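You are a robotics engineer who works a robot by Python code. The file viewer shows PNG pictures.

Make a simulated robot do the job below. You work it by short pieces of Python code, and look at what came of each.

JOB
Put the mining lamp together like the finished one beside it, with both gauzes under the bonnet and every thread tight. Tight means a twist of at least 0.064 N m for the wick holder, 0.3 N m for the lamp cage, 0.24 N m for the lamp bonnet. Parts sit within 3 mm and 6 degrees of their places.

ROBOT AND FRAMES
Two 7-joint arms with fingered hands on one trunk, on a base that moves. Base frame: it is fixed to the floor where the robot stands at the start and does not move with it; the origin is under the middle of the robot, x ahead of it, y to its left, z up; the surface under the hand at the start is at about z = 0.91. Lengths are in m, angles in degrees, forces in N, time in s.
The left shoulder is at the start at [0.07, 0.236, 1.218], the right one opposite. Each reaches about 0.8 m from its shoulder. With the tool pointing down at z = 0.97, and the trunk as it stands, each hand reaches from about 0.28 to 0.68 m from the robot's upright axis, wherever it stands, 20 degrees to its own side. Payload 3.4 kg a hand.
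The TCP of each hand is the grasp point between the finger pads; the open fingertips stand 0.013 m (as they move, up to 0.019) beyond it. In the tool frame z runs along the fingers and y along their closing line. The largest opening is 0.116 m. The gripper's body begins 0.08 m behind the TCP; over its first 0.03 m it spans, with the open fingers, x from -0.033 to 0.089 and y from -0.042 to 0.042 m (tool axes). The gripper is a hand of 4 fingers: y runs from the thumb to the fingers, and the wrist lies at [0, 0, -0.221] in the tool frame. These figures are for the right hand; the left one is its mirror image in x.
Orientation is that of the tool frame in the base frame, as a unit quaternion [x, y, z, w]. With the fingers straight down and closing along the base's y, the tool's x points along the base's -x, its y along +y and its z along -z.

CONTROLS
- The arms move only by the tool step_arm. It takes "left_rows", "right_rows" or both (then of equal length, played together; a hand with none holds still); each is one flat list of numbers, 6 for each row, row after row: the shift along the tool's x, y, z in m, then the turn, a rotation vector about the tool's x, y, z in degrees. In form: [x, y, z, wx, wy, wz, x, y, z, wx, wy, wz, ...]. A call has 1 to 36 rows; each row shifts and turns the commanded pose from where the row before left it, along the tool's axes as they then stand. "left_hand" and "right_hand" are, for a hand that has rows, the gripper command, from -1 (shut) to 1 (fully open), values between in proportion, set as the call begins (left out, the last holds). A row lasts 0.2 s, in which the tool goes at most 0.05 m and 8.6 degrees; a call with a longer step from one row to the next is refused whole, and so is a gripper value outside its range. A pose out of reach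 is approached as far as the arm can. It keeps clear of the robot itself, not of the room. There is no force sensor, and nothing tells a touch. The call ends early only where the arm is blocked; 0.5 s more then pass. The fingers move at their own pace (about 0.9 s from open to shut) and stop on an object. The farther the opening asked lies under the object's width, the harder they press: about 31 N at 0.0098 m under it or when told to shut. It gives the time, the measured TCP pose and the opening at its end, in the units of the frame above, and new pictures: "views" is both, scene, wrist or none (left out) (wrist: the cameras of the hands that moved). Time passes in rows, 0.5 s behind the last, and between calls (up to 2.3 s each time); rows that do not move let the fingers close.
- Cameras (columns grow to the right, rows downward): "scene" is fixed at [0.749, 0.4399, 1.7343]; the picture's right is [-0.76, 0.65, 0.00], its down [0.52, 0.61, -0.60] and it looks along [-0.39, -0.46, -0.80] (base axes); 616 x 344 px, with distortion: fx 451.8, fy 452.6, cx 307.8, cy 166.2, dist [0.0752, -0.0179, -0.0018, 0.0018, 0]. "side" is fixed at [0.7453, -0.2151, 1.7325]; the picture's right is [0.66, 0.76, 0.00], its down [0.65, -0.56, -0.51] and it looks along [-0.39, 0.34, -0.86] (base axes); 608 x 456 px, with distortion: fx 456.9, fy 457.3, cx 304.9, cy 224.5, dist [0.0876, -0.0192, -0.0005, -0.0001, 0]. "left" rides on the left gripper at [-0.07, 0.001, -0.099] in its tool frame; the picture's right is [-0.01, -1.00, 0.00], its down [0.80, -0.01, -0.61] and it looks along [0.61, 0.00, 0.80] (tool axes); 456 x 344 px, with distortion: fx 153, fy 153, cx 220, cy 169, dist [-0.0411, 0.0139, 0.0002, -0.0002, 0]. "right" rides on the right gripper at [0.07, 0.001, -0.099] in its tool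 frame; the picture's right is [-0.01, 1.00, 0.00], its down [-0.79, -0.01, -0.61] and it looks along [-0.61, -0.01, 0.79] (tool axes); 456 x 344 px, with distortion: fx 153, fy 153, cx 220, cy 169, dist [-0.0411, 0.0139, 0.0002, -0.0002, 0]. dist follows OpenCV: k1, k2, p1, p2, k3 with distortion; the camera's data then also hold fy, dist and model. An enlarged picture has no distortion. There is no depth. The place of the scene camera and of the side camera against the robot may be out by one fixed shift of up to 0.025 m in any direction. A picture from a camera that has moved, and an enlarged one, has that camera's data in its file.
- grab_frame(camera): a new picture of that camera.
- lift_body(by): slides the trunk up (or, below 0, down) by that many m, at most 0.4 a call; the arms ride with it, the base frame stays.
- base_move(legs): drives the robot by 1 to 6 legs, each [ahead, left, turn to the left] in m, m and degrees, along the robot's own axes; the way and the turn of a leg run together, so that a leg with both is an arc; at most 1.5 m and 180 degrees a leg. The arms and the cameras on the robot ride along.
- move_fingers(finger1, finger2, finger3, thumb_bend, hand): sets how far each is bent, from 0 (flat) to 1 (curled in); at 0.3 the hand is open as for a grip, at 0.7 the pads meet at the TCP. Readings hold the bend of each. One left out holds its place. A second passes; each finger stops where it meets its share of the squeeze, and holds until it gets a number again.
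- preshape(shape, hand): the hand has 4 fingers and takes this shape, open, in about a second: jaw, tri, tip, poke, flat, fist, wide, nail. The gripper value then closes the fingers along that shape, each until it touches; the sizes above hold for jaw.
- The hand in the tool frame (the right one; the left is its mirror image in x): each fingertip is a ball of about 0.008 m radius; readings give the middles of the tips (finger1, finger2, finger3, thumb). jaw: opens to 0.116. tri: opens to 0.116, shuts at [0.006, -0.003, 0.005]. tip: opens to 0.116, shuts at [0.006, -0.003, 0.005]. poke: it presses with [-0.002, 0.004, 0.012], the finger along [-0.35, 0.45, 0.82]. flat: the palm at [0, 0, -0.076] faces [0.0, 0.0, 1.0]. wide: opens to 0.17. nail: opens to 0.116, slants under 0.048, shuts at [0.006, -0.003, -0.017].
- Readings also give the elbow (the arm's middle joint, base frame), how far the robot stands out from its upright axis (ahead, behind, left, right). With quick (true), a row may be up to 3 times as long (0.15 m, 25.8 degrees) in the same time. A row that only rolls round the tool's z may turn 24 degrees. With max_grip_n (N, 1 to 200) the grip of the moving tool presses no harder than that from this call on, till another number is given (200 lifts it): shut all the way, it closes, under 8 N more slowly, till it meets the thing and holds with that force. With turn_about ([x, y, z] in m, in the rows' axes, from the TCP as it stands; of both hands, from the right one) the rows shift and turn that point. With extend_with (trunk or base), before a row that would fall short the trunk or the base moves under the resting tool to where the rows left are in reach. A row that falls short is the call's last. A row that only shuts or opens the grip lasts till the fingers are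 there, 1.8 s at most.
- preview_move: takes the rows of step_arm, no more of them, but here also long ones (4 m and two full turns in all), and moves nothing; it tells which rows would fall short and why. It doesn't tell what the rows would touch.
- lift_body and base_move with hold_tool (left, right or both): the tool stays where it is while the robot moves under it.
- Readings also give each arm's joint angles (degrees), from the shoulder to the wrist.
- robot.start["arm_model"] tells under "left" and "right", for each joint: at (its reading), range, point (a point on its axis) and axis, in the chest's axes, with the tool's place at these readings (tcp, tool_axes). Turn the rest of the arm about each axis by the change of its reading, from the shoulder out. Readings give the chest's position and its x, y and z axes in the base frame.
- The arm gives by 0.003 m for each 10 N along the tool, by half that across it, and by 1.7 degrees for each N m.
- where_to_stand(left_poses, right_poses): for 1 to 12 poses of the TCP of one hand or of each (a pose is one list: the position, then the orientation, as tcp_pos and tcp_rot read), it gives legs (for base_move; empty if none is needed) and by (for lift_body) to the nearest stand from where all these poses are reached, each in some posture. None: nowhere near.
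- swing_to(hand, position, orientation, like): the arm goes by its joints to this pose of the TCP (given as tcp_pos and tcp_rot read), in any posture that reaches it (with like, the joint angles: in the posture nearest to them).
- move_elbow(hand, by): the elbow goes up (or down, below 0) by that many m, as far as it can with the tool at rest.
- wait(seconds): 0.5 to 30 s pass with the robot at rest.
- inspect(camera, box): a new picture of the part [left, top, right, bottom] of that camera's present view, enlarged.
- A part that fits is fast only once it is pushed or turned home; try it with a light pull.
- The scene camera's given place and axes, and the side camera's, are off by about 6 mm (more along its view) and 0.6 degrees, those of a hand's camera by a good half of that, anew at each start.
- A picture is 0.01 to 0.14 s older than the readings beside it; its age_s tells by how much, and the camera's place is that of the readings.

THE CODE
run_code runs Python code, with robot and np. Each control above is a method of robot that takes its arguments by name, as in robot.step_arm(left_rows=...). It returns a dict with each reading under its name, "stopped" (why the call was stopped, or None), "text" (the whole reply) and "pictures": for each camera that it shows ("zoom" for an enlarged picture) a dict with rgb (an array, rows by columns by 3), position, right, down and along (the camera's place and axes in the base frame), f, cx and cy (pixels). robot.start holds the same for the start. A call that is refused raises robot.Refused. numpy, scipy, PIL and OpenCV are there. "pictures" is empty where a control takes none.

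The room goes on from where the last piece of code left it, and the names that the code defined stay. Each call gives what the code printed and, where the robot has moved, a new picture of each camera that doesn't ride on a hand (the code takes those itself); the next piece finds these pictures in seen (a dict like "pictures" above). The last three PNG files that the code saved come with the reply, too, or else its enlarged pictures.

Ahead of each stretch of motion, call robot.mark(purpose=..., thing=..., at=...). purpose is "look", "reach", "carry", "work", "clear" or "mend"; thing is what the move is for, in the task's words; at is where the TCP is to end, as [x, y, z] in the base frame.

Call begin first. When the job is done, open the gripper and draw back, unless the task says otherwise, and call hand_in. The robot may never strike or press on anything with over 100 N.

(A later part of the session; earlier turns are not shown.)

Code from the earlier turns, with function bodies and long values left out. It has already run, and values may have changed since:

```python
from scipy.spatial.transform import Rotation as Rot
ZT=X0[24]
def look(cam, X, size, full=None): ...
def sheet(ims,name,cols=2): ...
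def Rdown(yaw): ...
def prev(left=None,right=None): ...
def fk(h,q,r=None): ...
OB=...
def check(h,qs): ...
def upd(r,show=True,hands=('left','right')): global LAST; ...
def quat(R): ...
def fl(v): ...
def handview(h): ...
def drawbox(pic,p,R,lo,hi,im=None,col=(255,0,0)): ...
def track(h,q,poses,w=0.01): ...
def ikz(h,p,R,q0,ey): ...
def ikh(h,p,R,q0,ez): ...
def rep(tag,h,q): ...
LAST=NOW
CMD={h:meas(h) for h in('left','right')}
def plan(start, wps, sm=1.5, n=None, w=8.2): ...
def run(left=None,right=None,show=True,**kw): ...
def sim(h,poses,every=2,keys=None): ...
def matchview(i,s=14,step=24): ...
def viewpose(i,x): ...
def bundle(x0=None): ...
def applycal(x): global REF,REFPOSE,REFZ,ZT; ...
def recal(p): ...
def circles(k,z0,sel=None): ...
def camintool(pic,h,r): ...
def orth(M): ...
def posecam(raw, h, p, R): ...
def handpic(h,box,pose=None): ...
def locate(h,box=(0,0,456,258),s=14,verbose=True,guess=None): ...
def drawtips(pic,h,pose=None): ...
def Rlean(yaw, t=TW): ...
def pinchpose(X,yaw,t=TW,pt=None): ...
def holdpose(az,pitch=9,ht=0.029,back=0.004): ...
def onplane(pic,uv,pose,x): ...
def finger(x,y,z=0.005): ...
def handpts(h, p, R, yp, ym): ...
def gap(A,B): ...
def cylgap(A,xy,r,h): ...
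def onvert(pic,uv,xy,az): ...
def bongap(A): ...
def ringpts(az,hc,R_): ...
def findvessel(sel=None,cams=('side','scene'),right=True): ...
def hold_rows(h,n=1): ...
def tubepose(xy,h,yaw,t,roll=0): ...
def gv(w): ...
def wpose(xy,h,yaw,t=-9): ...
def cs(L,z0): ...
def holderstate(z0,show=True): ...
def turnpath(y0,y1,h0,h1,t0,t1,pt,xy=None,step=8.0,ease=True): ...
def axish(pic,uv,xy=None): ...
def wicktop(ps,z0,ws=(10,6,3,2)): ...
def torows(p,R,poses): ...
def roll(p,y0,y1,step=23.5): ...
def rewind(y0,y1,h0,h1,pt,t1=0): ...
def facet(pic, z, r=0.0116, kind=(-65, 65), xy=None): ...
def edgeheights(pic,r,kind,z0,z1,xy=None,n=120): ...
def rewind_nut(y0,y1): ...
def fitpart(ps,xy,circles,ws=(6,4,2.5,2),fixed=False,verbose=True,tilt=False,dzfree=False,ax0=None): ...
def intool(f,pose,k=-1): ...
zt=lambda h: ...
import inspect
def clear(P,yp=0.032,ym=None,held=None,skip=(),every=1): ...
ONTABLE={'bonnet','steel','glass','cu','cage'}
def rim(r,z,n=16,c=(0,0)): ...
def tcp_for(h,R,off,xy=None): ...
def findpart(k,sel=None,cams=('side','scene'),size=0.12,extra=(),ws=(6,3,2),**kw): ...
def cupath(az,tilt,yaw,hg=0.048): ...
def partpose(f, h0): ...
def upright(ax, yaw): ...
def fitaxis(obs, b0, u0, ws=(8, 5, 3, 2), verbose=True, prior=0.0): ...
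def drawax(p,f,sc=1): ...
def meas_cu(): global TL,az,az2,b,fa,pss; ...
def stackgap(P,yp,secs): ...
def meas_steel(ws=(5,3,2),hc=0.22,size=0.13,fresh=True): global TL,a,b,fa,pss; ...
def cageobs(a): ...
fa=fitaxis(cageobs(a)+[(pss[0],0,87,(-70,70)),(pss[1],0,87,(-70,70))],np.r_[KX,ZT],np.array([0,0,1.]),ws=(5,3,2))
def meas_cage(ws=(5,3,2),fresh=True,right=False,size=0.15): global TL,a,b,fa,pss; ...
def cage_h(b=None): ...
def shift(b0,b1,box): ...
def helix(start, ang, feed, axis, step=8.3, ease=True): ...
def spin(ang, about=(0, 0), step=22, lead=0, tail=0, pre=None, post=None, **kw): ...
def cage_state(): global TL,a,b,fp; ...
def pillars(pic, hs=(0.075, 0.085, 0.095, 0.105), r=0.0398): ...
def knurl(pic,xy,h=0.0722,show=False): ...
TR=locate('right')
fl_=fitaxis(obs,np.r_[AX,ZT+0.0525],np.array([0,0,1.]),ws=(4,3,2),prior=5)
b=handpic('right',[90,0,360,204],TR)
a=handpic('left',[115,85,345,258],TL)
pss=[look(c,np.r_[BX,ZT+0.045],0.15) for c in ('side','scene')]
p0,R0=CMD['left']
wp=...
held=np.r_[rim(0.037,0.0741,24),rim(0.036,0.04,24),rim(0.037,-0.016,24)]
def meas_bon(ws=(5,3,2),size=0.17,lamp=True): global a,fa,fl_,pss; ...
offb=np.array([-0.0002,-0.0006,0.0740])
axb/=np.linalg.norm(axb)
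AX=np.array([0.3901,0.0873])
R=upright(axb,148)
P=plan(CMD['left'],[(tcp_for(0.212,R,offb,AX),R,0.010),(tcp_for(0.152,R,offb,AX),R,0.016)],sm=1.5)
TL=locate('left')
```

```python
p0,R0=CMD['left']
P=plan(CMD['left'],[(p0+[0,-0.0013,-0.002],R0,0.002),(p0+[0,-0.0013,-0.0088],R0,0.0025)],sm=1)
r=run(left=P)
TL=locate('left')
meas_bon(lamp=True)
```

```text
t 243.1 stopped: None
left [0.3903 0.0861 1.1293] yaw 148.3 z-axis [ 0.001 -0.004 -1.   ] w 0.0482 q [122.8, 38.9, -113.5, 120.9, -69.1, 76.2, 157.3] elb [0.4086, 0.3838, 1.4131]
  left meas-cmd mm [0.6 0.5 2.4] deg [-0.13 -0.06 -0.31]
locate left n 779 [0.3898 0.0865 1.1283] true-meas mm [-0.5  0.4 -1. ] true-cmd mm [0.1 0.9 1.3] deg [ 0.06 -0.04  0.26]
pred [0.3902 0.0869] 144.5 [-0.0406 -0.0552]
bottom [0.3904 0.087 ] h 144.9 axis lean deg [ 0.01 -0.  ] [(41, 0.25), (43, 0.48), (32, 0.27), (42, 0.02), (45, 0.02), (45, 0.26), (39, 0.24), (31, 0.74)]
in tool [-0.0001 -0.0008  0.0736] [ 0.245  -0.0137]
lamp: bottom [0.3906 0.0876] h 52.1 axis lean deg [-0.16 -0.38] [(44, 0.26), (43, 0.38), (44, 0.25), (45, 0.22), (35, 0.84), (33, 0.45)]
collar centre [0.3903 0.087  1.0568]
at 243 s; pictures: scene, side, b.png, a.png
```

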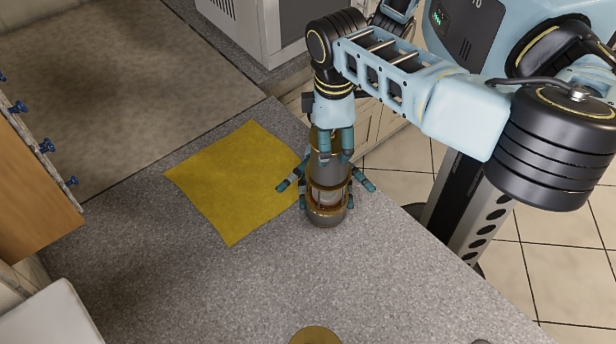

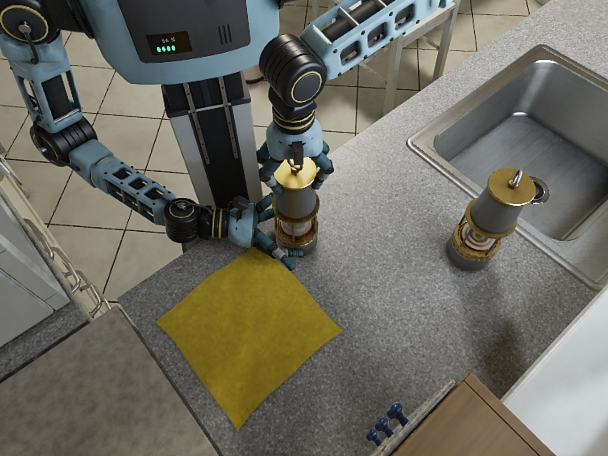

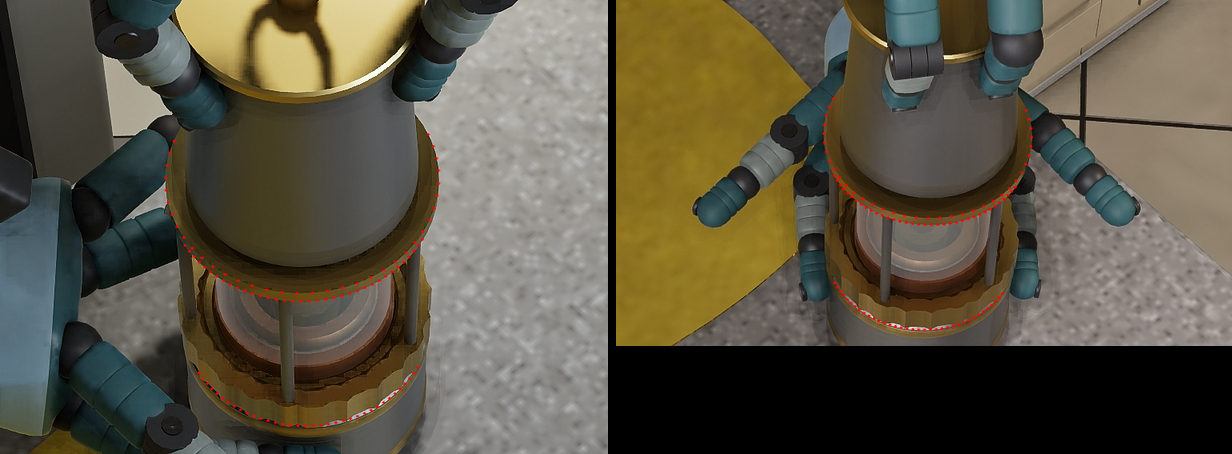

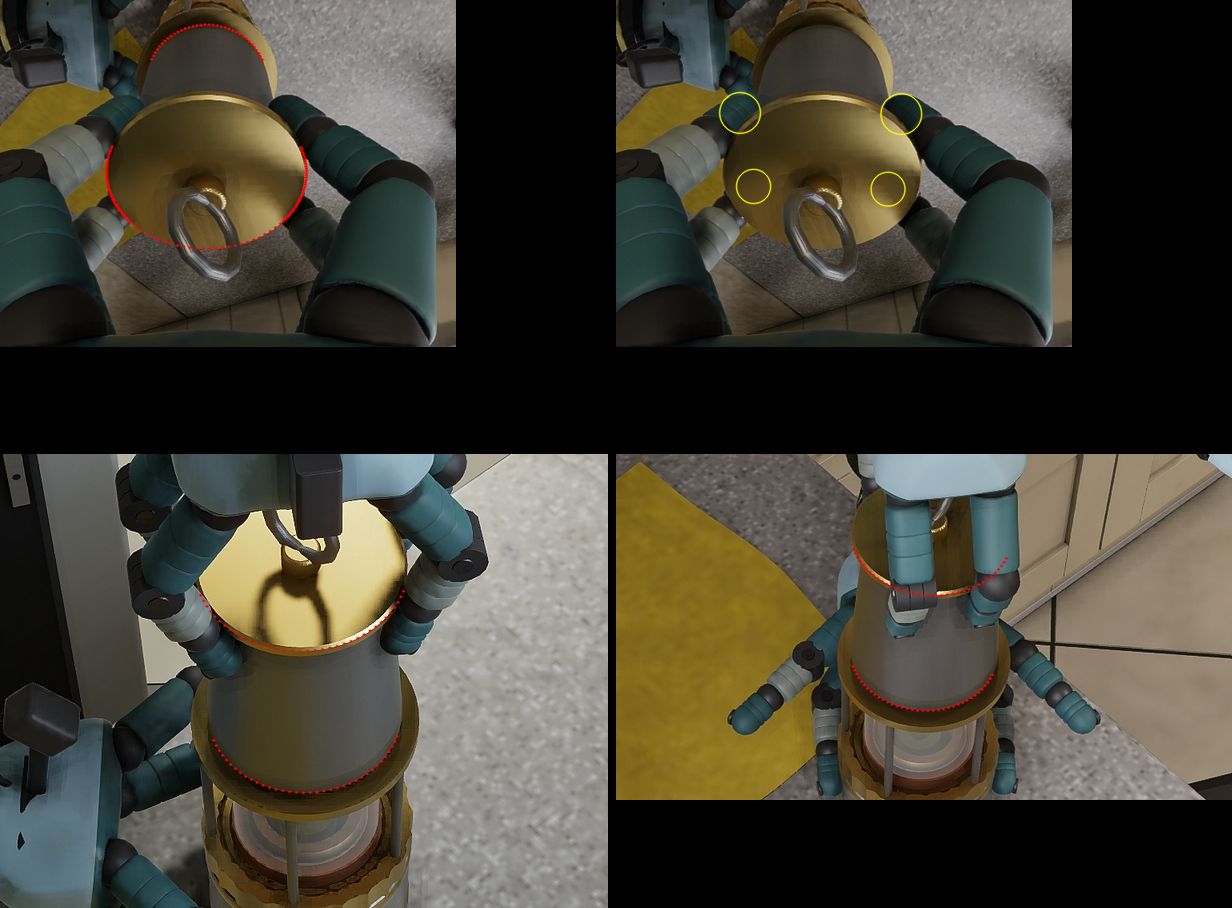

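```python
E=np.array([-0.0002,-0.0006,0]);T0=TL
print(LAST["left joints allow a turn about the tool's z of"],(CMD['left'][0]+CMD['left'][1]@E)[:2])
b0=handpic('right',[140,80,310,208],TR)
robot.mark(purpose='work',thing='lamp bonnet',at=[float(v) for v in CMD['left'][0]+[0,0,-0.004]])
r=spin(320,E[:2],step=16,pre=[0.0002,0.0002,-0.0008])
def bon_state(h):
    global TL,a,b,pss,fa
    TL=locate('left')
    b=handpic('right',[140,80,310,208],TR)
    print('lamp shift px',shift(b0,b,(120,215,300,335)),'TCP moved',((TL[0]-T0[0])*1e3).round(2))
    a=handpic('left',[115,85,345,258],TL)
    pss=[look(c,np.r_[AX,ZT+0.165],0.17) for c in ('side','scene')]
    fa=fitaxis([(a,91.0,73.5,'far'),(a,91.0,73.5,(60,120)),(a,91.0,73.5,(-120,-60)),(a,0,74,(-60,60))]+[(p,0,74,(-70,70)) for p in pss]+[(p,90.8,74,(-70,70)) for p in pss],np.r_[AX,ZT+h],np.array([0,0,1.]),ws=(5,3,2))
    sheet([drawax(a,fa),b['rgb'],drawax(pss[0],fa),drawax(pss[1],fa)],'a.png')
bon_state(0.1435)
```

```text
[330.0, -30.0] [0.3899 0.0862]
t 248.1 stopped: None
left [0.39   0.0852 1.1272] yaw -171.9 z-axis [ 0.    -0.002 -1.   ] w 0.0482 q [102.0, 42.7, -92.0, 120.9, -79.4, 90.7, -159.0] elb [0.4259, 0.3884, 1.3413]
  meas-cmd mm [-0.4 -0.7  1.1] deg [ 0.08 -0.15 -0.15]
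locate left n 624 [0.3909 0.0864 1.127 ] true-meas mm [ 0.9  1.2 -0.2] true-cmd mm [0.5 0.6 0.9] deg [0.21 0.13 0.12]
lamp shift px (np.float64(0.27), np.float64(-0.89), 1.0) TCP moved [ 1.08 -0.05 -1.24]
bottom [0.3909 0.087 ] h 143.7 axis lean deg [-0.02  0.14] [(42, 0.36), (33, 0.65), (39, 0.27), (45, 0.19), (45, 0.25), (45, 0.29), (31, 0.59), (31, 0.55)]
at 248 s; pictures: scene, side, a.png
```

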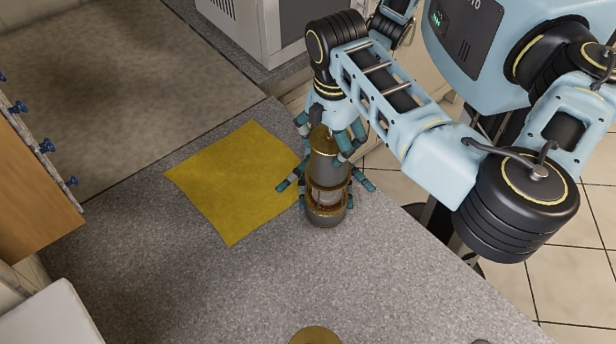

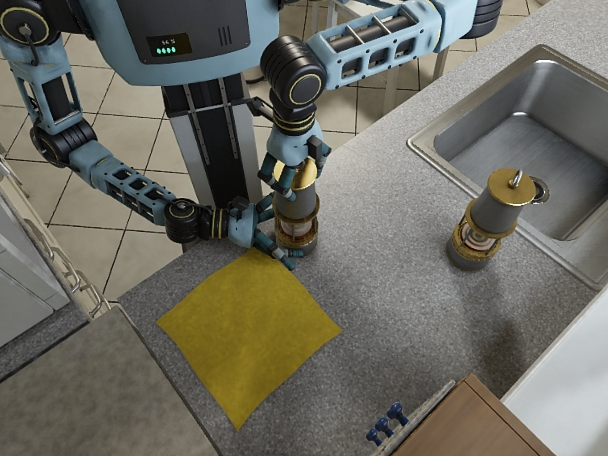

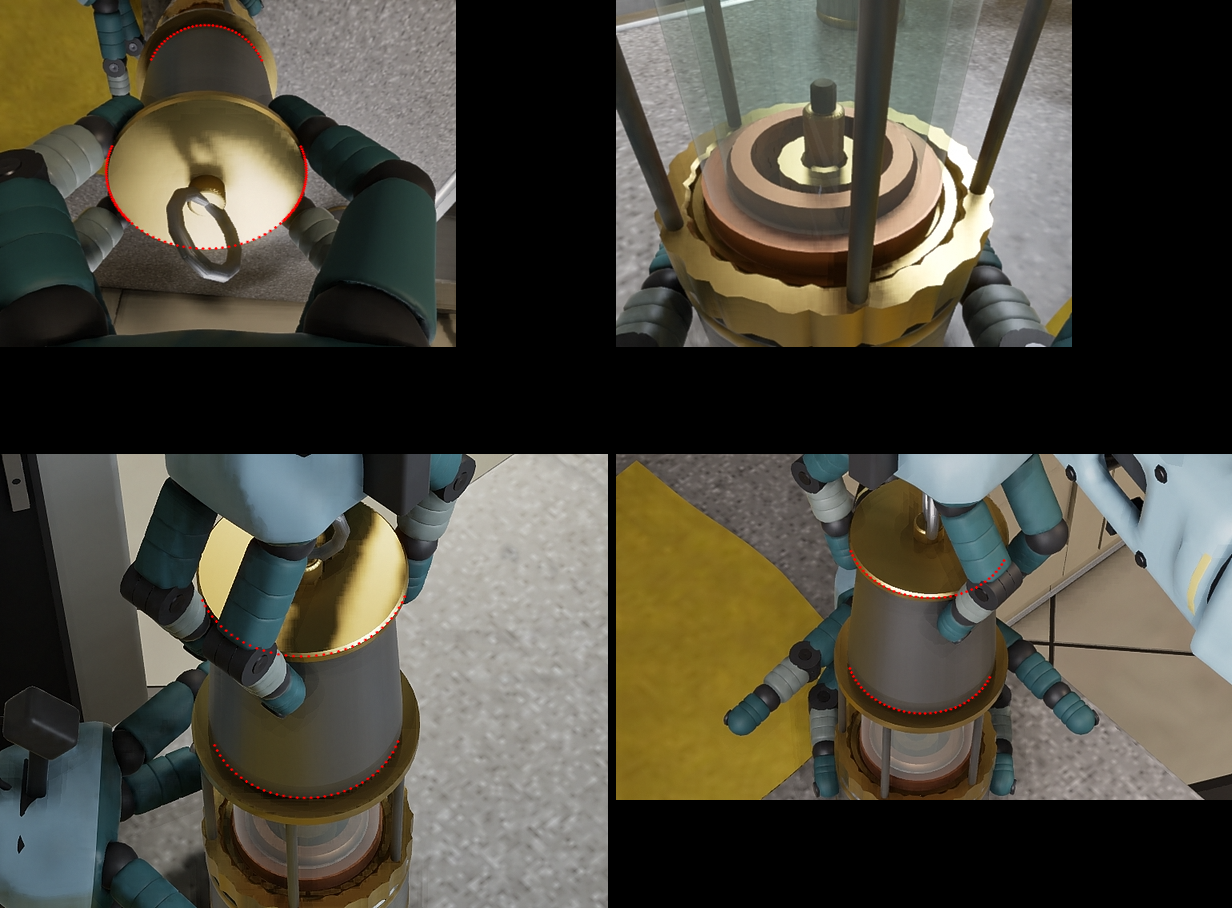

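```python
r=spin(-324,E[:2],step=23.5,lead=1,left_hand=gv(0.066))
TL=locate('left');T0=TL
print('centre off',((TL[0]+TL[1]@E)[:2]-AX)*1e3)
assert np.linalg.norm((TL[0]+TL[1]@E)[:2]-AX)<0.002
d=np.r_[np.clip(np.array([0.3903,0.0871])-(TL[0]+TL[1]@E)[:2],-0.001,0.001)*0.7,-0.0004]
r=spin(324,E[:2],step=21,lead=2,pre=d,left_hand=gv(0.040),max_grip_n=12)
bon_state(0.1423)
```

```text
t 252.7 stopped: None
left [0.3918 0.0859 1.1264] yaw 152.2 z-axis [ 0.004  0.001 -1.   ] w 0.0656 q [122.7, 38.8, -113.7, 121.0, -69.5, 76.1, 161.5] elb [0.4066, 0.3844, 1.4106]
  meas-cmd mm [1.8 0.1 0.3] deg [ 0.24 -0.03 -0.23]
locate left n 718 [0.3909 0.0861 1.125 ] true-meas mm [-0.9  0.2 -1.4] true-cmd mm [ 0.9  0.3 -1.1] deg [ 0.26 -0.23 -0.02]
centre off [ 0.8845 -0.6236]
t 258.3 stopped: None
left [0.3914 0.0867 1.1254] yaw -171.7 z-axis [-0.004 -0.002 -1.   ] w 0.049 q [101.7, 42.7, -92.1, 120.9, -79.7, 90.5, -158.9] elb [0.4284, 0.3907, 1.3372]
  meas-cmd mm [ 1.5  0.6 -0.3] deg [ 0.09 -0.38 -0.26]
locate left n 620 [0.3912 0.0863 1.1237] true-meas mm [-0.2 -0.4 -1.7] true-cmd mm [ 1.3  0.2 -2. ] deg [0.24 0.26 0.19]
lamp shift px (np.float64(-0.26), np.float64(-0.46), 0.99) TCP moved [ 0.32  0.29 -1.32]
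bottom [0.3908 0.087 ] h 142.4 axis lean deg [-0.03 -0.03] [(41, 0.27), (33, 0.57), (39, 0.12), (41, 0.22), (43, 0.3), (45, 0.47), (31, 0.38), (32, 0.37)]
at 258 s; pictures: scene, side, a.png
```

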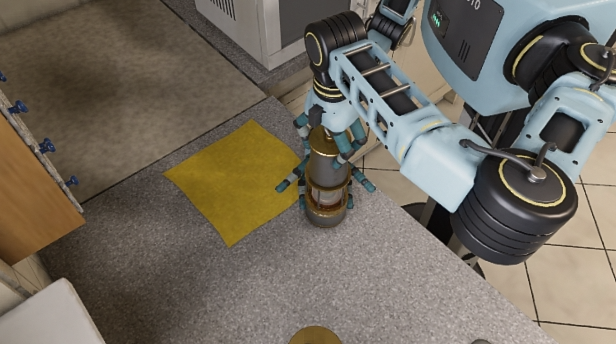

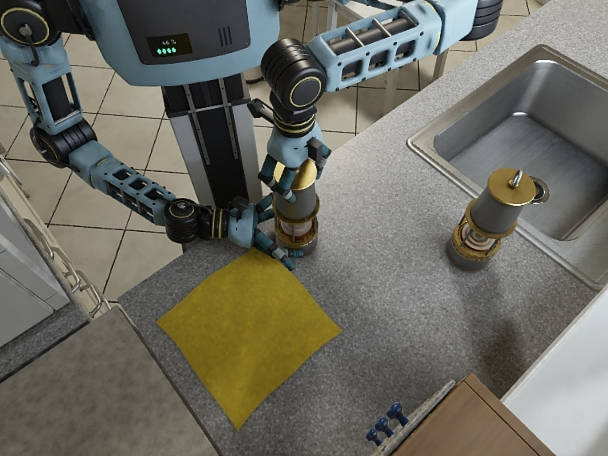

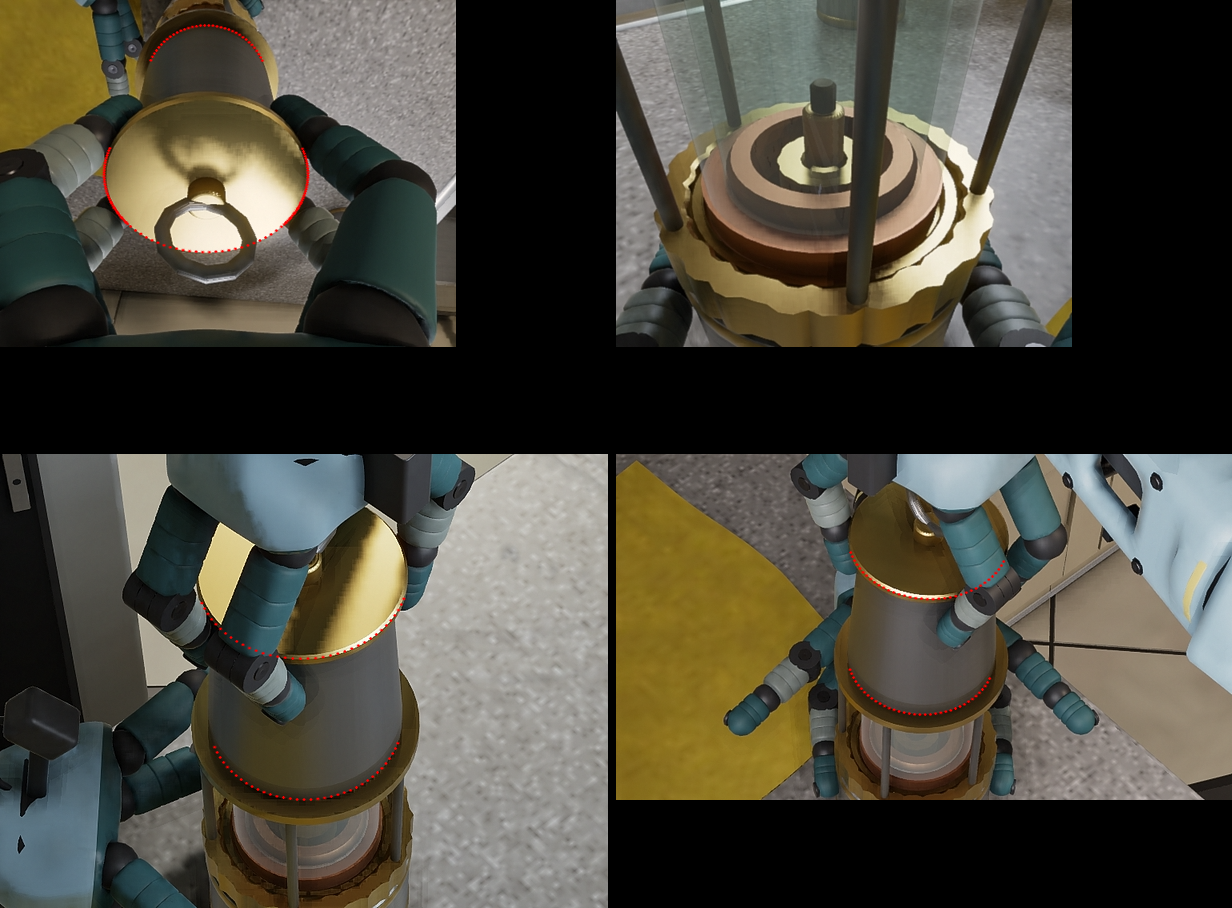

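```python
r=spin(-324,E[:2],step=23.5,lead=1,left_hand=gv(0.066))
TL=locate('left');T0=TL
print('centre off',((TL[0]+TL[1]@E)[:2]-AX)*1e3)
assert np.linalg.norm((TL[0]+TL[1]@E)[:2]-AX)<0.002
r=spin(324,E[:2],step=21,lead=2,pre=[0.0003,0,-0.002],left_hand=gv(0.040),max_grip_n=10)
bon_state(0.1411)
```

```text
t 263.6 stopped: None
left [0.3904 0.0852 1.126 ] yaw 152.3 z-axis [ 0.004  0.001 -1.   ] w 0.0651 q [122.7, 38.7, -113.9, 121.1, -69.5, 75.9, 161.5] elb [0.4077, 0.3821, 1.4124]
  meas-cmd mm [ 0.9 -0.9  0.3] deg [ 0.24 -0.03 -0.34]
locate left n 733 [0.3898 0.086  1.1258] true-meas mm [-0.6  0.8 -0.2] true-cmd mm [ 0.3 -0.1  0.1] deg [ 0.3  -0.17  0.17]
centre off [-0.1833 -0.6435]
t 268.6 stopped: None
left [0.3907 0.0864 1.1245] yaw -171.6 z-axis [ 0.004 -0.002 -1.   ] w 0.0505 q [101.5, 42.7, -92.6, 121.2, -80.3, 90.0, -158.6] elb [0.4274, 0.39, 1.34]
  meas-cmd mm [0.5 0.3 0.8] deg [ 0.06  0.08 -0.38]
locate left n 621 [0.3907 0.0862 1.1237] true-meas mm [-0.  -0.2 -0.8] true-cmd mm [ 0.5  0.  -0. ] deg [0.16 0.05 0.41]
lamp shift px (np.float64(0.53), np.float64(-1.09), 0.99) TCP moved [ 0.86  0.16 -2.17]
bottom [0.3911 0.0871] h 141.1 axis lean deg [-0.01 -0.02] [(38, 0.24), (33, 0.63), (39, 0.21), (42, 0.31), (41, 0.34), (42, 0.54), (29, 0.48), (34, 0.31)]
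at 269 s; pictures: scene, side, a.png
```

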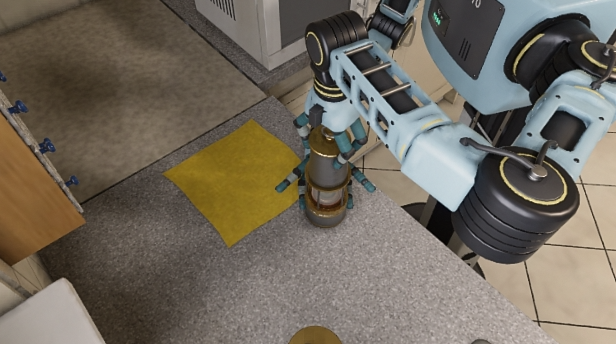

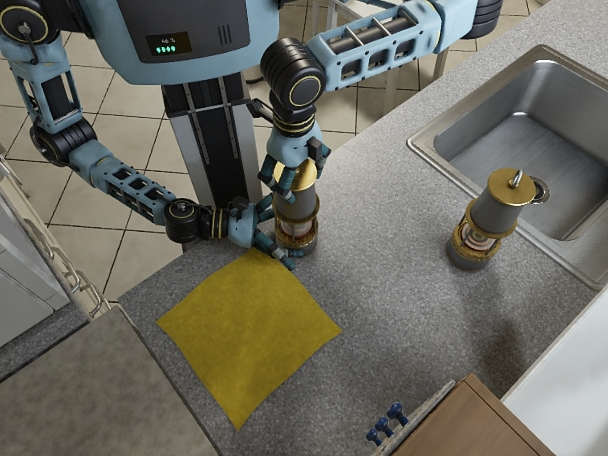

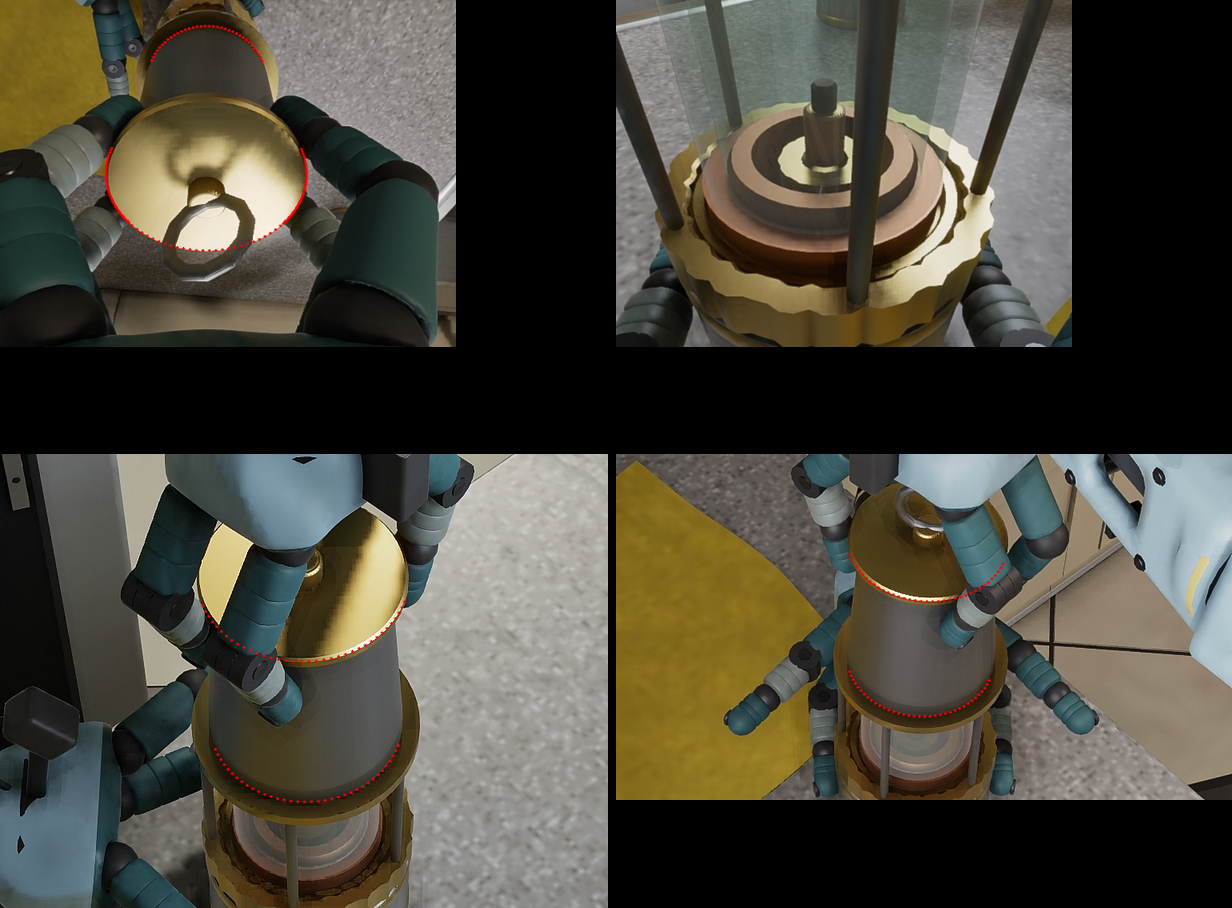

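```python
r=spin(-324,E[:2],step=23.5,lead=1,left_hand=gv(0.064))
TL=locate('left');T0=TL
print('centre off',((TL[0]+TL[1]@E)[:2]-AX)*1e3)
assert np.linalg.norm((TL[0]+TL[1]@E)[:2]-AX)<0.002
a_before=handpic('left',[115,85,345,258],TL)
r=spin(170,E[:2],step=14,lead=3,pre=[0,0.0002,-0.0007],left_hand=gv(0.040),max_grip_n=4)
bon_state(0.1405)
print(knurl(b0,AX)[0][12],knurl(b,AX)[0][12])
sheet([a_before['rgb'],a['rgb']],'b.png')
```

```text
t 273.1 stopped: None
left [0.3907 0.0865 1.1248] yaw 152.3 z-axis [ 0.005  0.005 -1.   ] w 0.0638 q [122.0, 38.9, -113.3, 121.1, -70.0, 76.4, 161.8] elb [0.4103, 0.3832, 1.4113]
  meas-cmd mm [0.9 0.4 1.1] deg [ 0.46 -0.09 -0.34]
locate left n 747 [0.3904 0.0863 1.1239] true-meas mm [-0.3 -0.2 -0.9] true-cmd mm [0.6 0.2 0.1] deg [ 0.4  -0.19  0.14]
centre off [ 0.4071 -0.3897]
t 277.8 stopped: None
left [0.3907 0.0864 1.123 ] yaw -17.2 z-axis [-0.001  0.004 -1.   ] w 0.0504 q [110.0, 42.1, -101.4, 121.3, -76.2, 84.4, -5.6] elb [0.4244, 0.3936, 1.3658]
  meas-cmd mm [ 0.8 -1.1 -0. ] deg [-0.32  0.36 -0.75]
locate left n 548 [0.3906 0.0878 1.1226] true-meas mm [-0.1  1.4 -0.4] true-cmd mm [ 0.7  0.2 -0.4] deg [0.23 0.31 1.03]
lamp shift px (np.float64(-2.4), np.float64(1.86), 0.84) TCP moved [ 0.21  1.48 -1.22]
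bottom [0.3893 0.0863] h 140.4 axis lean deg [ 0.14 -0.1 ] [(43, 0.27), (44, 0.21), (38, 0.03), (43, 0.5), (35, 0.78), (40, 0.24), (33, 0.37), (33, 0.39)]
(np.float64(0.189), np.float64(-4.6)) (np.float64(0.074), np.float64(-12.5))
at 278 s; pictures: scene, side, a.png, b.png
```

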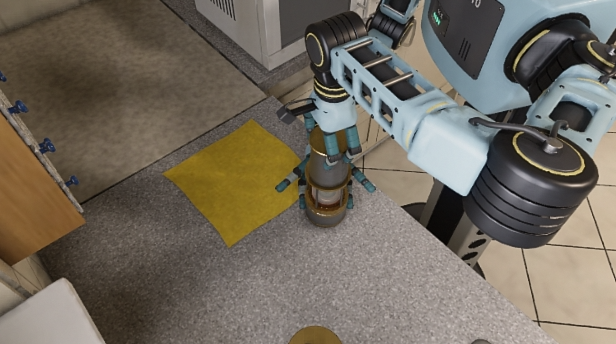

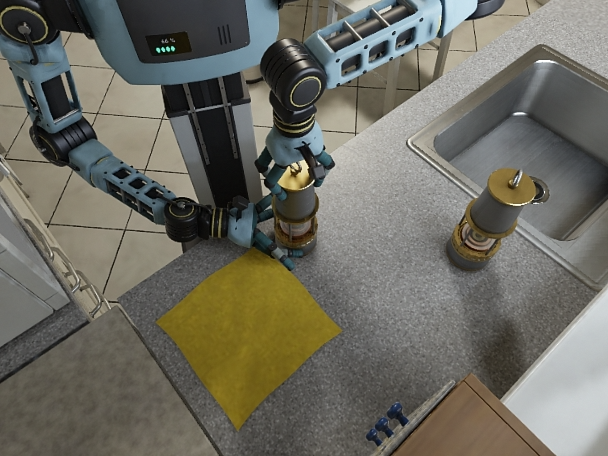

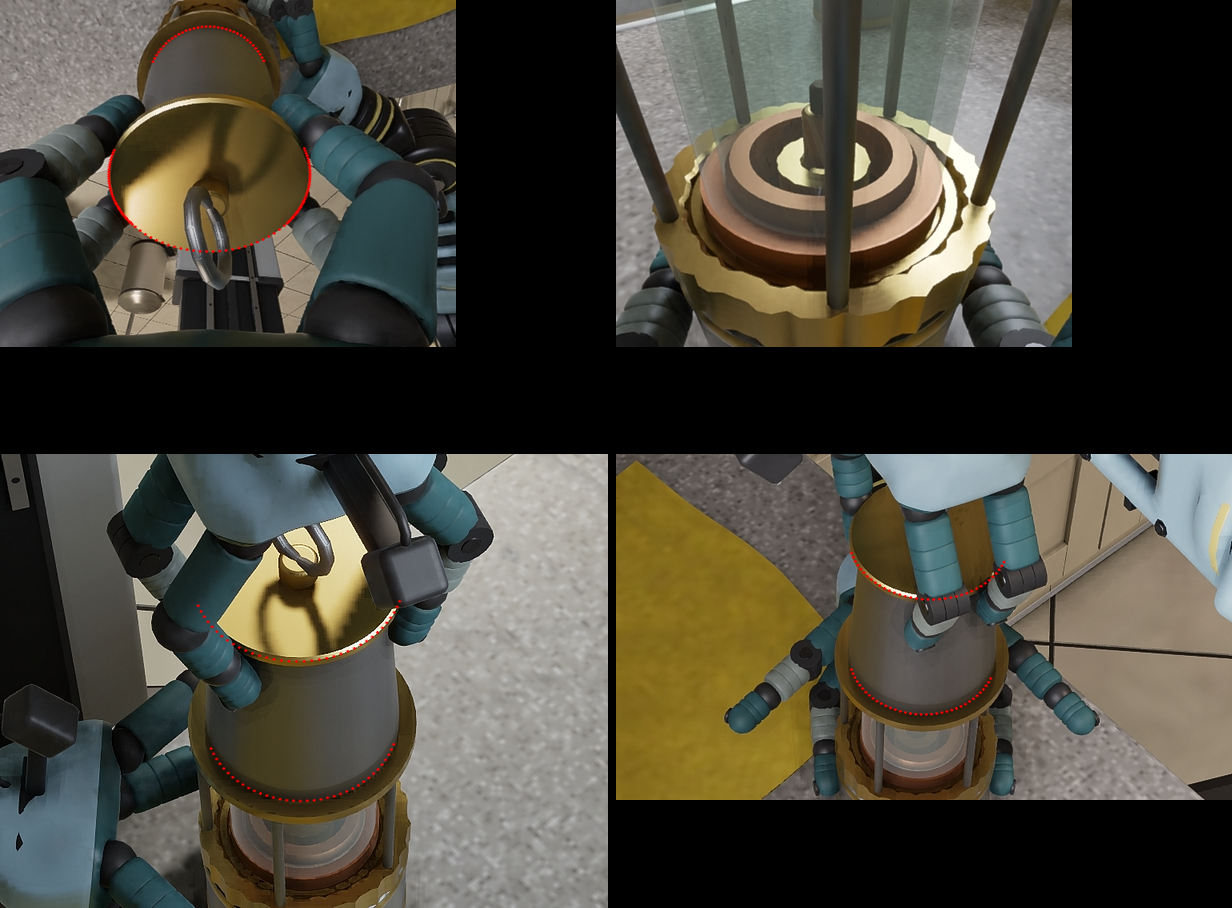

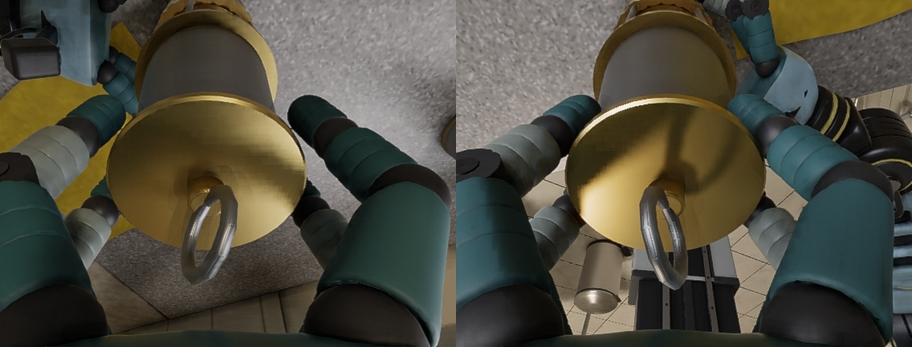

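```python
b0=b;T0=TL;a_before=a
c0=handpic('right',[90,0,360,204],locate('right'));AX=np.array([0.3894,0.0865]);print('pillars',pillars(c0))
p0,R0=CMD['left']
r=run(left=[(p0+[-0.0003,-0.0004,0],R0),(p0+[-0.0004,-0.0005,-0.0025],R0),(p0+[-0.0004,-0.0005,-0.005],R0)],left_hand=gv(0.036),max_grip_n=25,show=False)
r=spin(5,E[:2],step=2.5)
TL=locate('left');TR1=locate('right')
print('right twist deg',np.degrees(Rot.from_matrix(TR1[1]@TR[1].T).as_rotvec()),(TR1[0]-TR[0])*1e3)
c=handpic('right',[90,0,360,204],TR1);print('pillars',pillars(c))
b=handpic('right',[140,80,310,208],TR1);a=handpic('left',[115,85,345,258],TL)
sheet([b0['rgb'],b['rgb'],a_before['rgb'],a['rgb']],'a.png')
```

```text
locate right n 757 [0.3905 0.0841 0.9587] true-meas mm [-0.9 -0.2 -0.2] true-cmd mm [-0.  -0.1 -0. ] deg [ 0.03  0.1  -0.62]
pillars (np.float64(18.7), np.float64(32.7))
t 280.1 stopped: None
left [0.3889 0.087  1.123 ] yaw -21.8 z-axis [-0.001  0.004 -1.   ] w 0.0478 q [109.4, 41.7, -101.1, 120.9, -76.6, 84.7, -9.9] elb [0.4236, 0.3882, 1.369]
  meas-cmd mm [-0.7 -0.   5. ] deg [-0.3   0.37 -1.21]
locate left n 505 [0.3895 0.087  1.1219] true-meas mm [ 0.6  0.  -1.1] true-cmd mm [-0.  -0.   3.9] deg [0.39 0.22 1.22]
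locate right n 716 [0.3901 0.0848 0.9588] true-meas mm [-0.7  0.7  0.2] true-cmd mm [-0.4  0.6  0.1] deg [ 0.03  0.03 -0.81]
right twist deg [ 0.0362 -0.1319 -0.6692] [-0.2894 -0.0113  0.0557]
pillars (np.float64(10.2), np.float64(37.6))
at 280 s; pictures: scene, side, a.png
```

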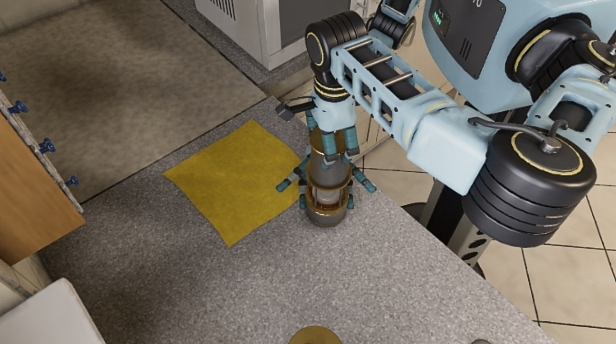

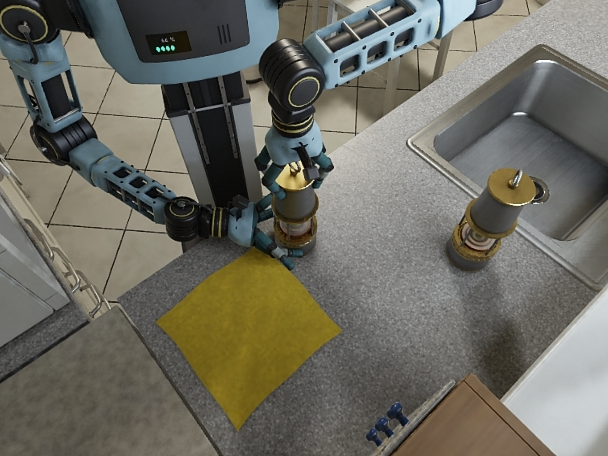

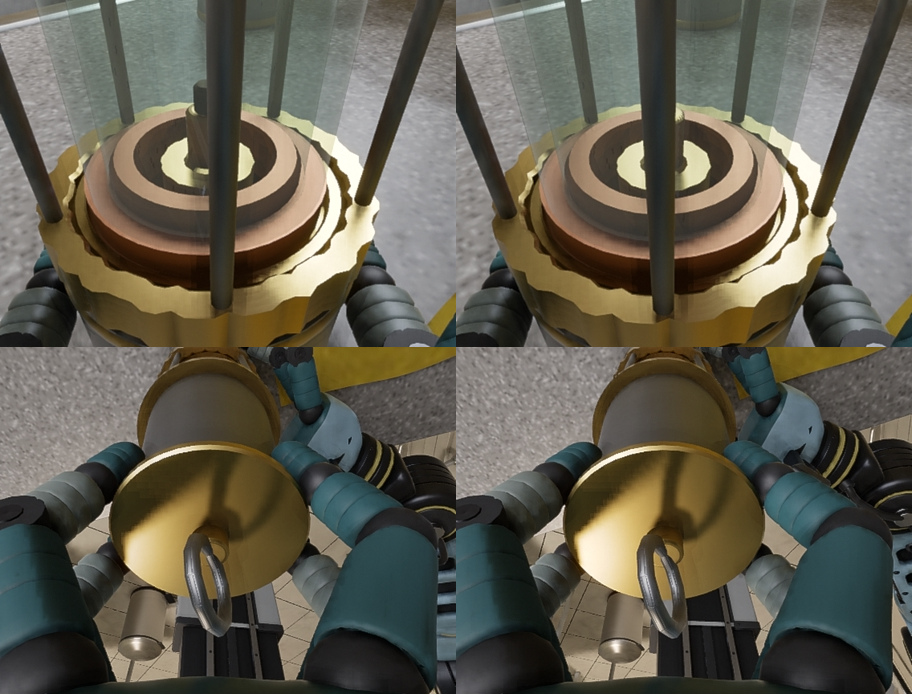

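```python
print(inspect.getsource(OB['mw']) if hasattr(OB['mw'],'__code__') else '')
pR,RR=CMD['right'];print(pR,RR[:,2])
def rback(back,up,side,pitch,roll_):
    z=RR[:,2].copy();z[2]=0;z/=np.linalg.norm(z);y=np.array([-z[1],z[0],0])
    R1=Rot.from_rotvec(y*np.radians(pitch)).as_matrix()@RR@Rot.from_euler('z',roll_,degrees=True).as_matrix()
    return pR-z*back+y*side+[0,0,up],R1
for args in[(0.13,0.07,0,0,0),(0.13,0.07,0,15,10),(0.13,0.10,0,25,10),(0.13,0.12,0,35,10),(0.13,0.10,-0.03,25,20)]:
    m=rback(0.065,0.02,0,args[3]*0.25,args[4]*0.4);e=rback(*args)
    PR=plan(CMD['right'],[(m[0],m[1],0.018),(e[0],e[1],0.025)],sm=2)
    qs=np.array(track('right',np.array(LAST['right_joint angles']),PR))
    el=np.array([fk('right',q)[2][3] for q in qs])
    g=[round(min(cylgap(handpts('right',p,R,0.066,0.066),AX,r_,h) for r_,h in[(0.044,0.141),(0.037,0.232)])*1e3) for p,R in PR]
    print(args,'elbow end',el[-1].round(3),'min y',el[:,1].min().round(3),'q',qs[-1].round(0),'q7min',qs[:,6].min().round(0),check('right',qs)['mw'],check('right',qs)['counter'],g)
print(check('right',[np.array(LAST['right_joint angles'])]))
```

```text
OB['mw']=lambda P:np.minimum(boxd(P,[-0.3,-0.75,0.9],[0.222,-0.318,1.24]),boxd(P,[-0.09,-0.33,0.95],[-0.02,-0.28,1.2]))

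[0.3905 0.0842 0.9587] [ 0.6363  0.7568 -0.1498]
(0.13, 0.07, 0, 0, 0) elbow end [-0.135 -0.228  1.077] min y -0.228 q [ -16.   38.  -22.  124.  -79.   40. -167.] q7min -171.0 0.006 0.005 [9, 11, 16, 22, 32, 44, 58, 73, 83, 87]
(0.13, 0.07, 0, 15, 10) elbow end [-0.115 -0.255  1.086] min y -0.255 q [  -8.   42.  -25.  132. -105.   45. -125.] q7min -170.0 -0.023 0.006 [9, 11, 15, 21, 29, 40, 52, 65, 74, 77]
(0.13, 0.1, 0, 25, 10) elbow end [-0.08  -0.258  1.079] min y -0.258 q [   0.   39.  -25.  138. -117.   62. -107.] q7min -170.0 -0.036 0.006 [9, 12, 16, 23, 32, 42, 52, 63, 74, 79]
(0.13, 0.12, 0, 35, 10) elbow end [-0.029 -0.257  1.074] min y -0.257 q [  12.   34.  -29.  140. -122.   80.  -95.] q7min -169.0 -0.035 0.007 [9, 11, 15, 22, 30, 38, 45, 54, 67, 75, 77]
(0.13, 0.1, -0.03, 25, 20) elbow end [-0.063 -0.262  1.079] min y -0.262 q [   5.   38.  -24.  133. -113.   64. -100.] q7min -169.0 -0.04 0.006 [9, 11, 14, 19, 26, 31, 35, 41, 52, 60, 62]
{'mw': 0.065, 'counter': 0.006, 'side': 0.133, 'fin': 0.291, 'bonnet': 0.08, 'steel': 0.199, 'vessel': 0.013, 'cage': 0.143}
at 280 s; pictures: none, as the robot has not moved
```

```python
def rb(back,up,side,pitch,roll_,yaw):
    p,R=rback(back,up,side,pitch,roll_);return p,Rot.from_euler('z',yaw,degrees=True).as_matrix()@R
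q0=np.array(LAST['right_joint angles']);res=[]
for args in[(0.07,0.12,0,0,0,0),(0.07,0.12,0,-10,0,0),(0.08,0.20,0,0,0,0),(0.08,0.20,0,-15,0,0),(0.07,0.08,-0.12,0,0,0),(0.07,0.08,-0.12,0,0,-15),(0.07,0.08,-0.14,0,0,-30),(0.09,0.08,-0.12,0,10,-30),(0.09,0.12,-0.10,0,10,-30),(0.10,0.06,0.0,0,10,-20),(0.10,0.06,-0.06,0,10,-35)]:
    m=rb(0.062,0.02,0,args[3]*0.25,args[4]*0.4,args[5]*0.2);e=rb(*args)
    PR=plan(CMD['right'],[(m[0],m[1],0.018),(e[0],e[1],0.025)],sm=2)
    qs=np.array(track('right',q0,PR))
    el=np.array([fk('right',q)[2][3] for q in qs])
    g=[round(min(cylgap(handpts('right',p,R,0.066,0.066),AX,r_,h) for r_,h in[(0.044,0.141),(0.037,0.232)])*1e3) for p,R in PR]
    print(args,'elb',el[-1].round(3),'min y',el[:,1].min().round(3),'q',qs[-1].round(0),'q7min',qs[:,6].min().round(0),'mw',check('right',qs)['mw'],g)
```

```text
(0.07, 0.12, 0, 0, 0, 0) elb [-0.083 -0.221  1.057] min y -0.221 q [  -4.   32.  -31.  128. -100.   39. -143.] q7min -171.0 mw 0.001 [9, 12, 17, 24, 31, 34, 35, 40, 42, 43]
   ik err 0.22
   ik err 0.43
   ik err 0.4
(0.07, 0.12, 0, -10, 0, 0) elb [-0.099 -0.155  1.036] min y -0.163 q [ -13.   19.  -22.  122.  -88.   47. -165.] q7min -172.0 mw 0.059 [9, 12, 17, 25, 32, 35, 37, 38, 39, 40]
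(0.08, 0.2, 0, 0, 0, 0) elb [-0.062 -0.238  1.063] min y -0.238 q [   2.   33.  -26.  138. -106.   46. -123.] q7min -171.0 mw -0.016 [9, 12, 17, 25, 32, 35, 36, 42, 46, 49, 51, 56, 56]
   ik err 0.51
   ik err 0.84
   ik err 0.8
   ik err 0.27
(0.08, 0.2, 0, -15, 0, 0) elb [-0.09  -0.15   1.033] min y -0.16 q [ -12.   17.  -18.  132.  -90.   49. -153.] q7min -172.0 mw 0.062 [9, 12, 17, 26, 33, 36, 38, 40, 44, 50, 51, 52, 53]
(0.07, 0.08, -0.12, 0, 0, 0) elb [-0.008 -0.225  1.056] min y -0.225 q [  12.   25.  -28.   99.  -81.   48. -162.] q7min -171.0 mw -0.002 [9, 12, 16, 23, 26, 20, 11, 7, 11, 21, 30, 33]
(0.07, 0.08, -0.12, 0, 0, -15) elb [-0.044 -0.207  1.046] min y -0.207 q [   3.   25.  -28.  110. -101.   32. -145.] q7min -171.0 mw 0.015 [9, 11, 15, 21, 23, 15, 3, -3, 0, 11, 21, 25]
(0.07, 0.08, -0.14, 0, 0, -30) elb [-0.054 -0.124  1.025] min y -0.181 q [  -7.    9.  -21.  114. -130.   31. -133.] q7min -171.0 mw 0.041 [9, 12, 15, 21, 18, 3, -8, -8, 2, 21, 36, 42]
(0.09, 0.08, -0.12, 0, 10, -30) elb [-0.083 -0.121  1.028] min y -0.181 q [ -12.   10.  -19.  119. -128.   31. -125.] q7min -170.0 mw 0.041 [9, 11, 14, 18, 19, 10, -1, -2, 5, 17, 28, 32]
(0.09, 0.12, -0.1, 0, 10, -30) elb [-0.089 -0.099  1.028] min y -0.182 q [ -16.    7.  -18.  128. -137.   39. -119.] q7min -170.0 mw 0.042 [9, 11, 14, 19, 19, 11, 1, -1, 2, 8, 20, 25]
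(0.1, 0.06, 0.0, 0, 10, -20) elb [-0.166 -0.142  1.059] min y -0.183 q [ -28.   23.  -25.  129. -114.   25. -141.] q7min -170.0 mw 0.041 [9, 11, 15, 21, 28, 32, 35, 36]
(0.1, 0.06, -0.06, 0, 10, -35) elb [-0.143 -0.057  1.047] min y -0.176 q [ -30.    4.  -20.  126. -132.   26. -136.] q7min -170.0 mw 0.047 [9, 11, 13, 18, 19, 13, 4, 2, 6, 7]
at 280 s; pictures: none, as the robot has not moved
```

```python
best=[]
for args in[(0.14,0.05,0.02,0,8,-15),(0.14,0.06,0.04,0,8,-10),(0.14,0.07,0.05,-4,6,-8),(0.15,0.06,0.03,-3,8,-18),(0.13,0.08,0.06,-5,5,-5),(0.14,0.05,0.05,0,8,-15)]:
    m=rb(0.062,0.015,0.003,args[3]*0.4,args[4]*0.5,args[5]*0.45);e=rb(*args)
    PR=plan(CMD['right'],[(m[0],m[1],0.018),(e[0],e[1],0.025)],sm=2)
    qs=np.array(track('right',q0,PR))
    el=np.array([fk('right',q)[2][3] for q in qs])
    g=[round(min(cylgap(handpts('right',p,R,0.066,0.066),AX,r_,h) for r_,h in[(0.044,0.141),(0.037,0.232)])*1e3) for p,R in PR]
    print(args,'elb',el[-1].round(3),'min y',el[:,1].min().round(3),'q',qs[-1].round(0),'q7min',qs[:,6].min().round(0),'mw',check('right',qs)['mw'],g,prev(right=PR)['text'][:150].split('\n')[0])
    best.append(PR)
p0,R0=CMD['left']
PL=plan(CMD['left'],[(p0+[0,0,0.008],R0,0.008),(p0+[0,0,0.095],R0,0.025),((0.42,0.22,1.25),Rdown(-10),0.035)],sm=2)
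print([round(min(cylgap(handpts('left',p,R,0.048,0.048),AX,r_,h) for r_,h in[(0.044,0.141),(0.037,0.234),(0.019,0.272)])*1e3) for p,R in PL])
print([round(cylgap(handpts('left',p,R,0.048,0.048),(0.640,0.333),0.045,0.29)*1e3) for p,R in PL][-3:],prev(left=PL)['text'][:40])
```

```text
(0.14, 0.05, 0.02, 0, 8, -15) elb [-0.19  -0.194  1.09 ] min y -0.194 q [ -32.   36.  -22.  130.  -88.   23. -162.] q7min -171.0 mw 0.046 [9, 11, 15, 20, 28, 41, 56, 72, 83, 87] every row is in reach
(0.14, 0.06, 0.04, 0, 8, -10) elb [-0.192 -0.205  1.097] min y -0.205 q [ -33.   39.  -21.  133.  -86.   26. -162.] q7min -171.0 mw 0.04 [9, 12, 16, 22, 34, 50, 65, 81, 93, 98] every row is in reach
(0.14, 0.07, 0.05, -4, 6, -8) elb [-0.203 -0.159  1.088] min y -0.189 q [ -37.   29.  -15.  132.  -82.   37. -172.] q7min -172.0 mw 0.045 [9, 12, 17, 25, 38, 49, 62, 77, 90, 94] every row is in reach
(0.15, 0.06, 0.03, -3, 8, -18) elb [-0.215 -0.152  1.095] min y -0.176 q [ -41.   29.  -16.  133.  -83.   26. -172.] q7min -172.0 mw 0.054 [9, 12, 15, 21, 32, 47, 64, 81, 94, 99] every row is in reach
(0.13, 0.08, 0.06, -5, 5, -5) elb [-0.196 -0.173  1.086] min y -0.177 q [ -35.   31.  -19.  133.  -82.   36. -172.] q7min -172.0 mw 0.053 [9, 13, 18, 27, 37, 43, 53, 65, 76, 80] every row is in reach
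(0.14, 0.05, 0.05, 0, 8, -15) elb [-0.208 -0.187  1.102] min y -0.187 q [ -38.   36.  -23.  133.  -87.   20. -166.] q7min -170.0 mw 0.047 [9, 12, 15, 21, 33, 49, 67, 84, 97, 102] every row is in reach
[6, 6, 6, 19, 24, 25, 29, 39, 61, 80, 87]
[173, 161, 158] every row is in reach
left fingertips at
at 280 s; pictures: scene, side
```

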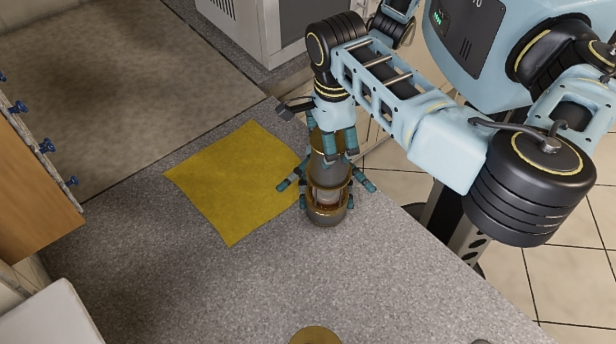

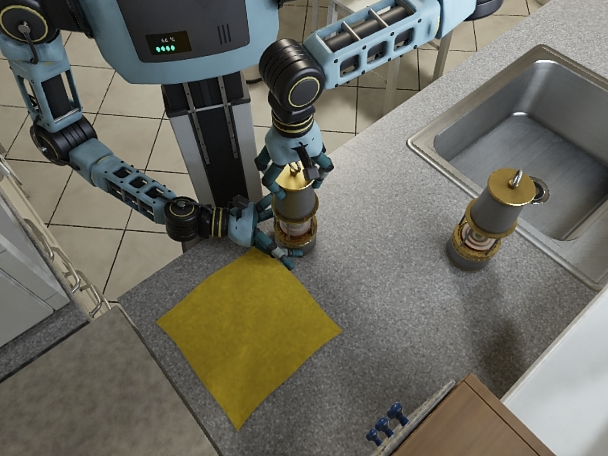

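```python
robot.mark(purpose='clear',thing='lamp bonnet',at=[0.42,0.22,1.25])
r=run(left=[(p0+[0,0,0.003],R0)]+PL,left_hand=1.0)
TR1=locate('right')
print('right twist deg',np.degrees(Rot.from_matrix(TR1[1]@TR[1].T).as_rotvec()))
c=handpic('right',[90,0,360,204],TR1);print('pillars',pillars(c))
FX=np.array([0.640,0.333])
pss=[look(c_,np.r_[AX,ZT+0.135],0.24) for c_ in ('side','scene')]
fa=fitaxis([(p,0,74,(-70,70)) for p in pss]+[(p,90.8,74,(-70,70)) for p in pss]+[(p,89.8,73.3,'far') for p in pss],np.r_[AX,ZT+0.1403],np.array([0,0,1.]),ws=(5,3,2),prior=3)
pf=look('side',np.r_[FX,ZT+0.135],0.26)
sheet([drawax(pss[0],fa),pf['rgb'],drawax(pss[1],fa),c['rgb']],'a.png')
```

```text
t 283.1 stopped: None
left [0.42   0.2202 1.2507] yaw -9.9 z-axis [-0.002  0.004 -1.   ] w 0.1149 q [122.5, 66.7, -90.3, 122.3, -62.4, 107.7, -15.2] elb [0.3663, 0.502, 1.3675]
  left meas-cmd mm [0.  0.2 0.7] deg [-0.22  0.13 -0.13]
locate right n 766 [0.3908 0.0848 0.9588] true-meas mm [-0.9  0.2 -0.3] true-cmd mm [0.3 0.6 0. ] deg [-0.08  0.1  -0.26]
right twist deg [-0.0704 -0.0609 -0.1279]
pillars (np.float64(15.5), np.float64(36.9))
bottom [0.39   0.0861] h 141.9 axis lean deg [ 0.04 -0.84] [(40, 0.49), (39, 0.24), (33, 0.24), (44, 0.27), (45, 0.38), (19, 1.25)]
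at 283 s; pictures: scene, side, a.png
```

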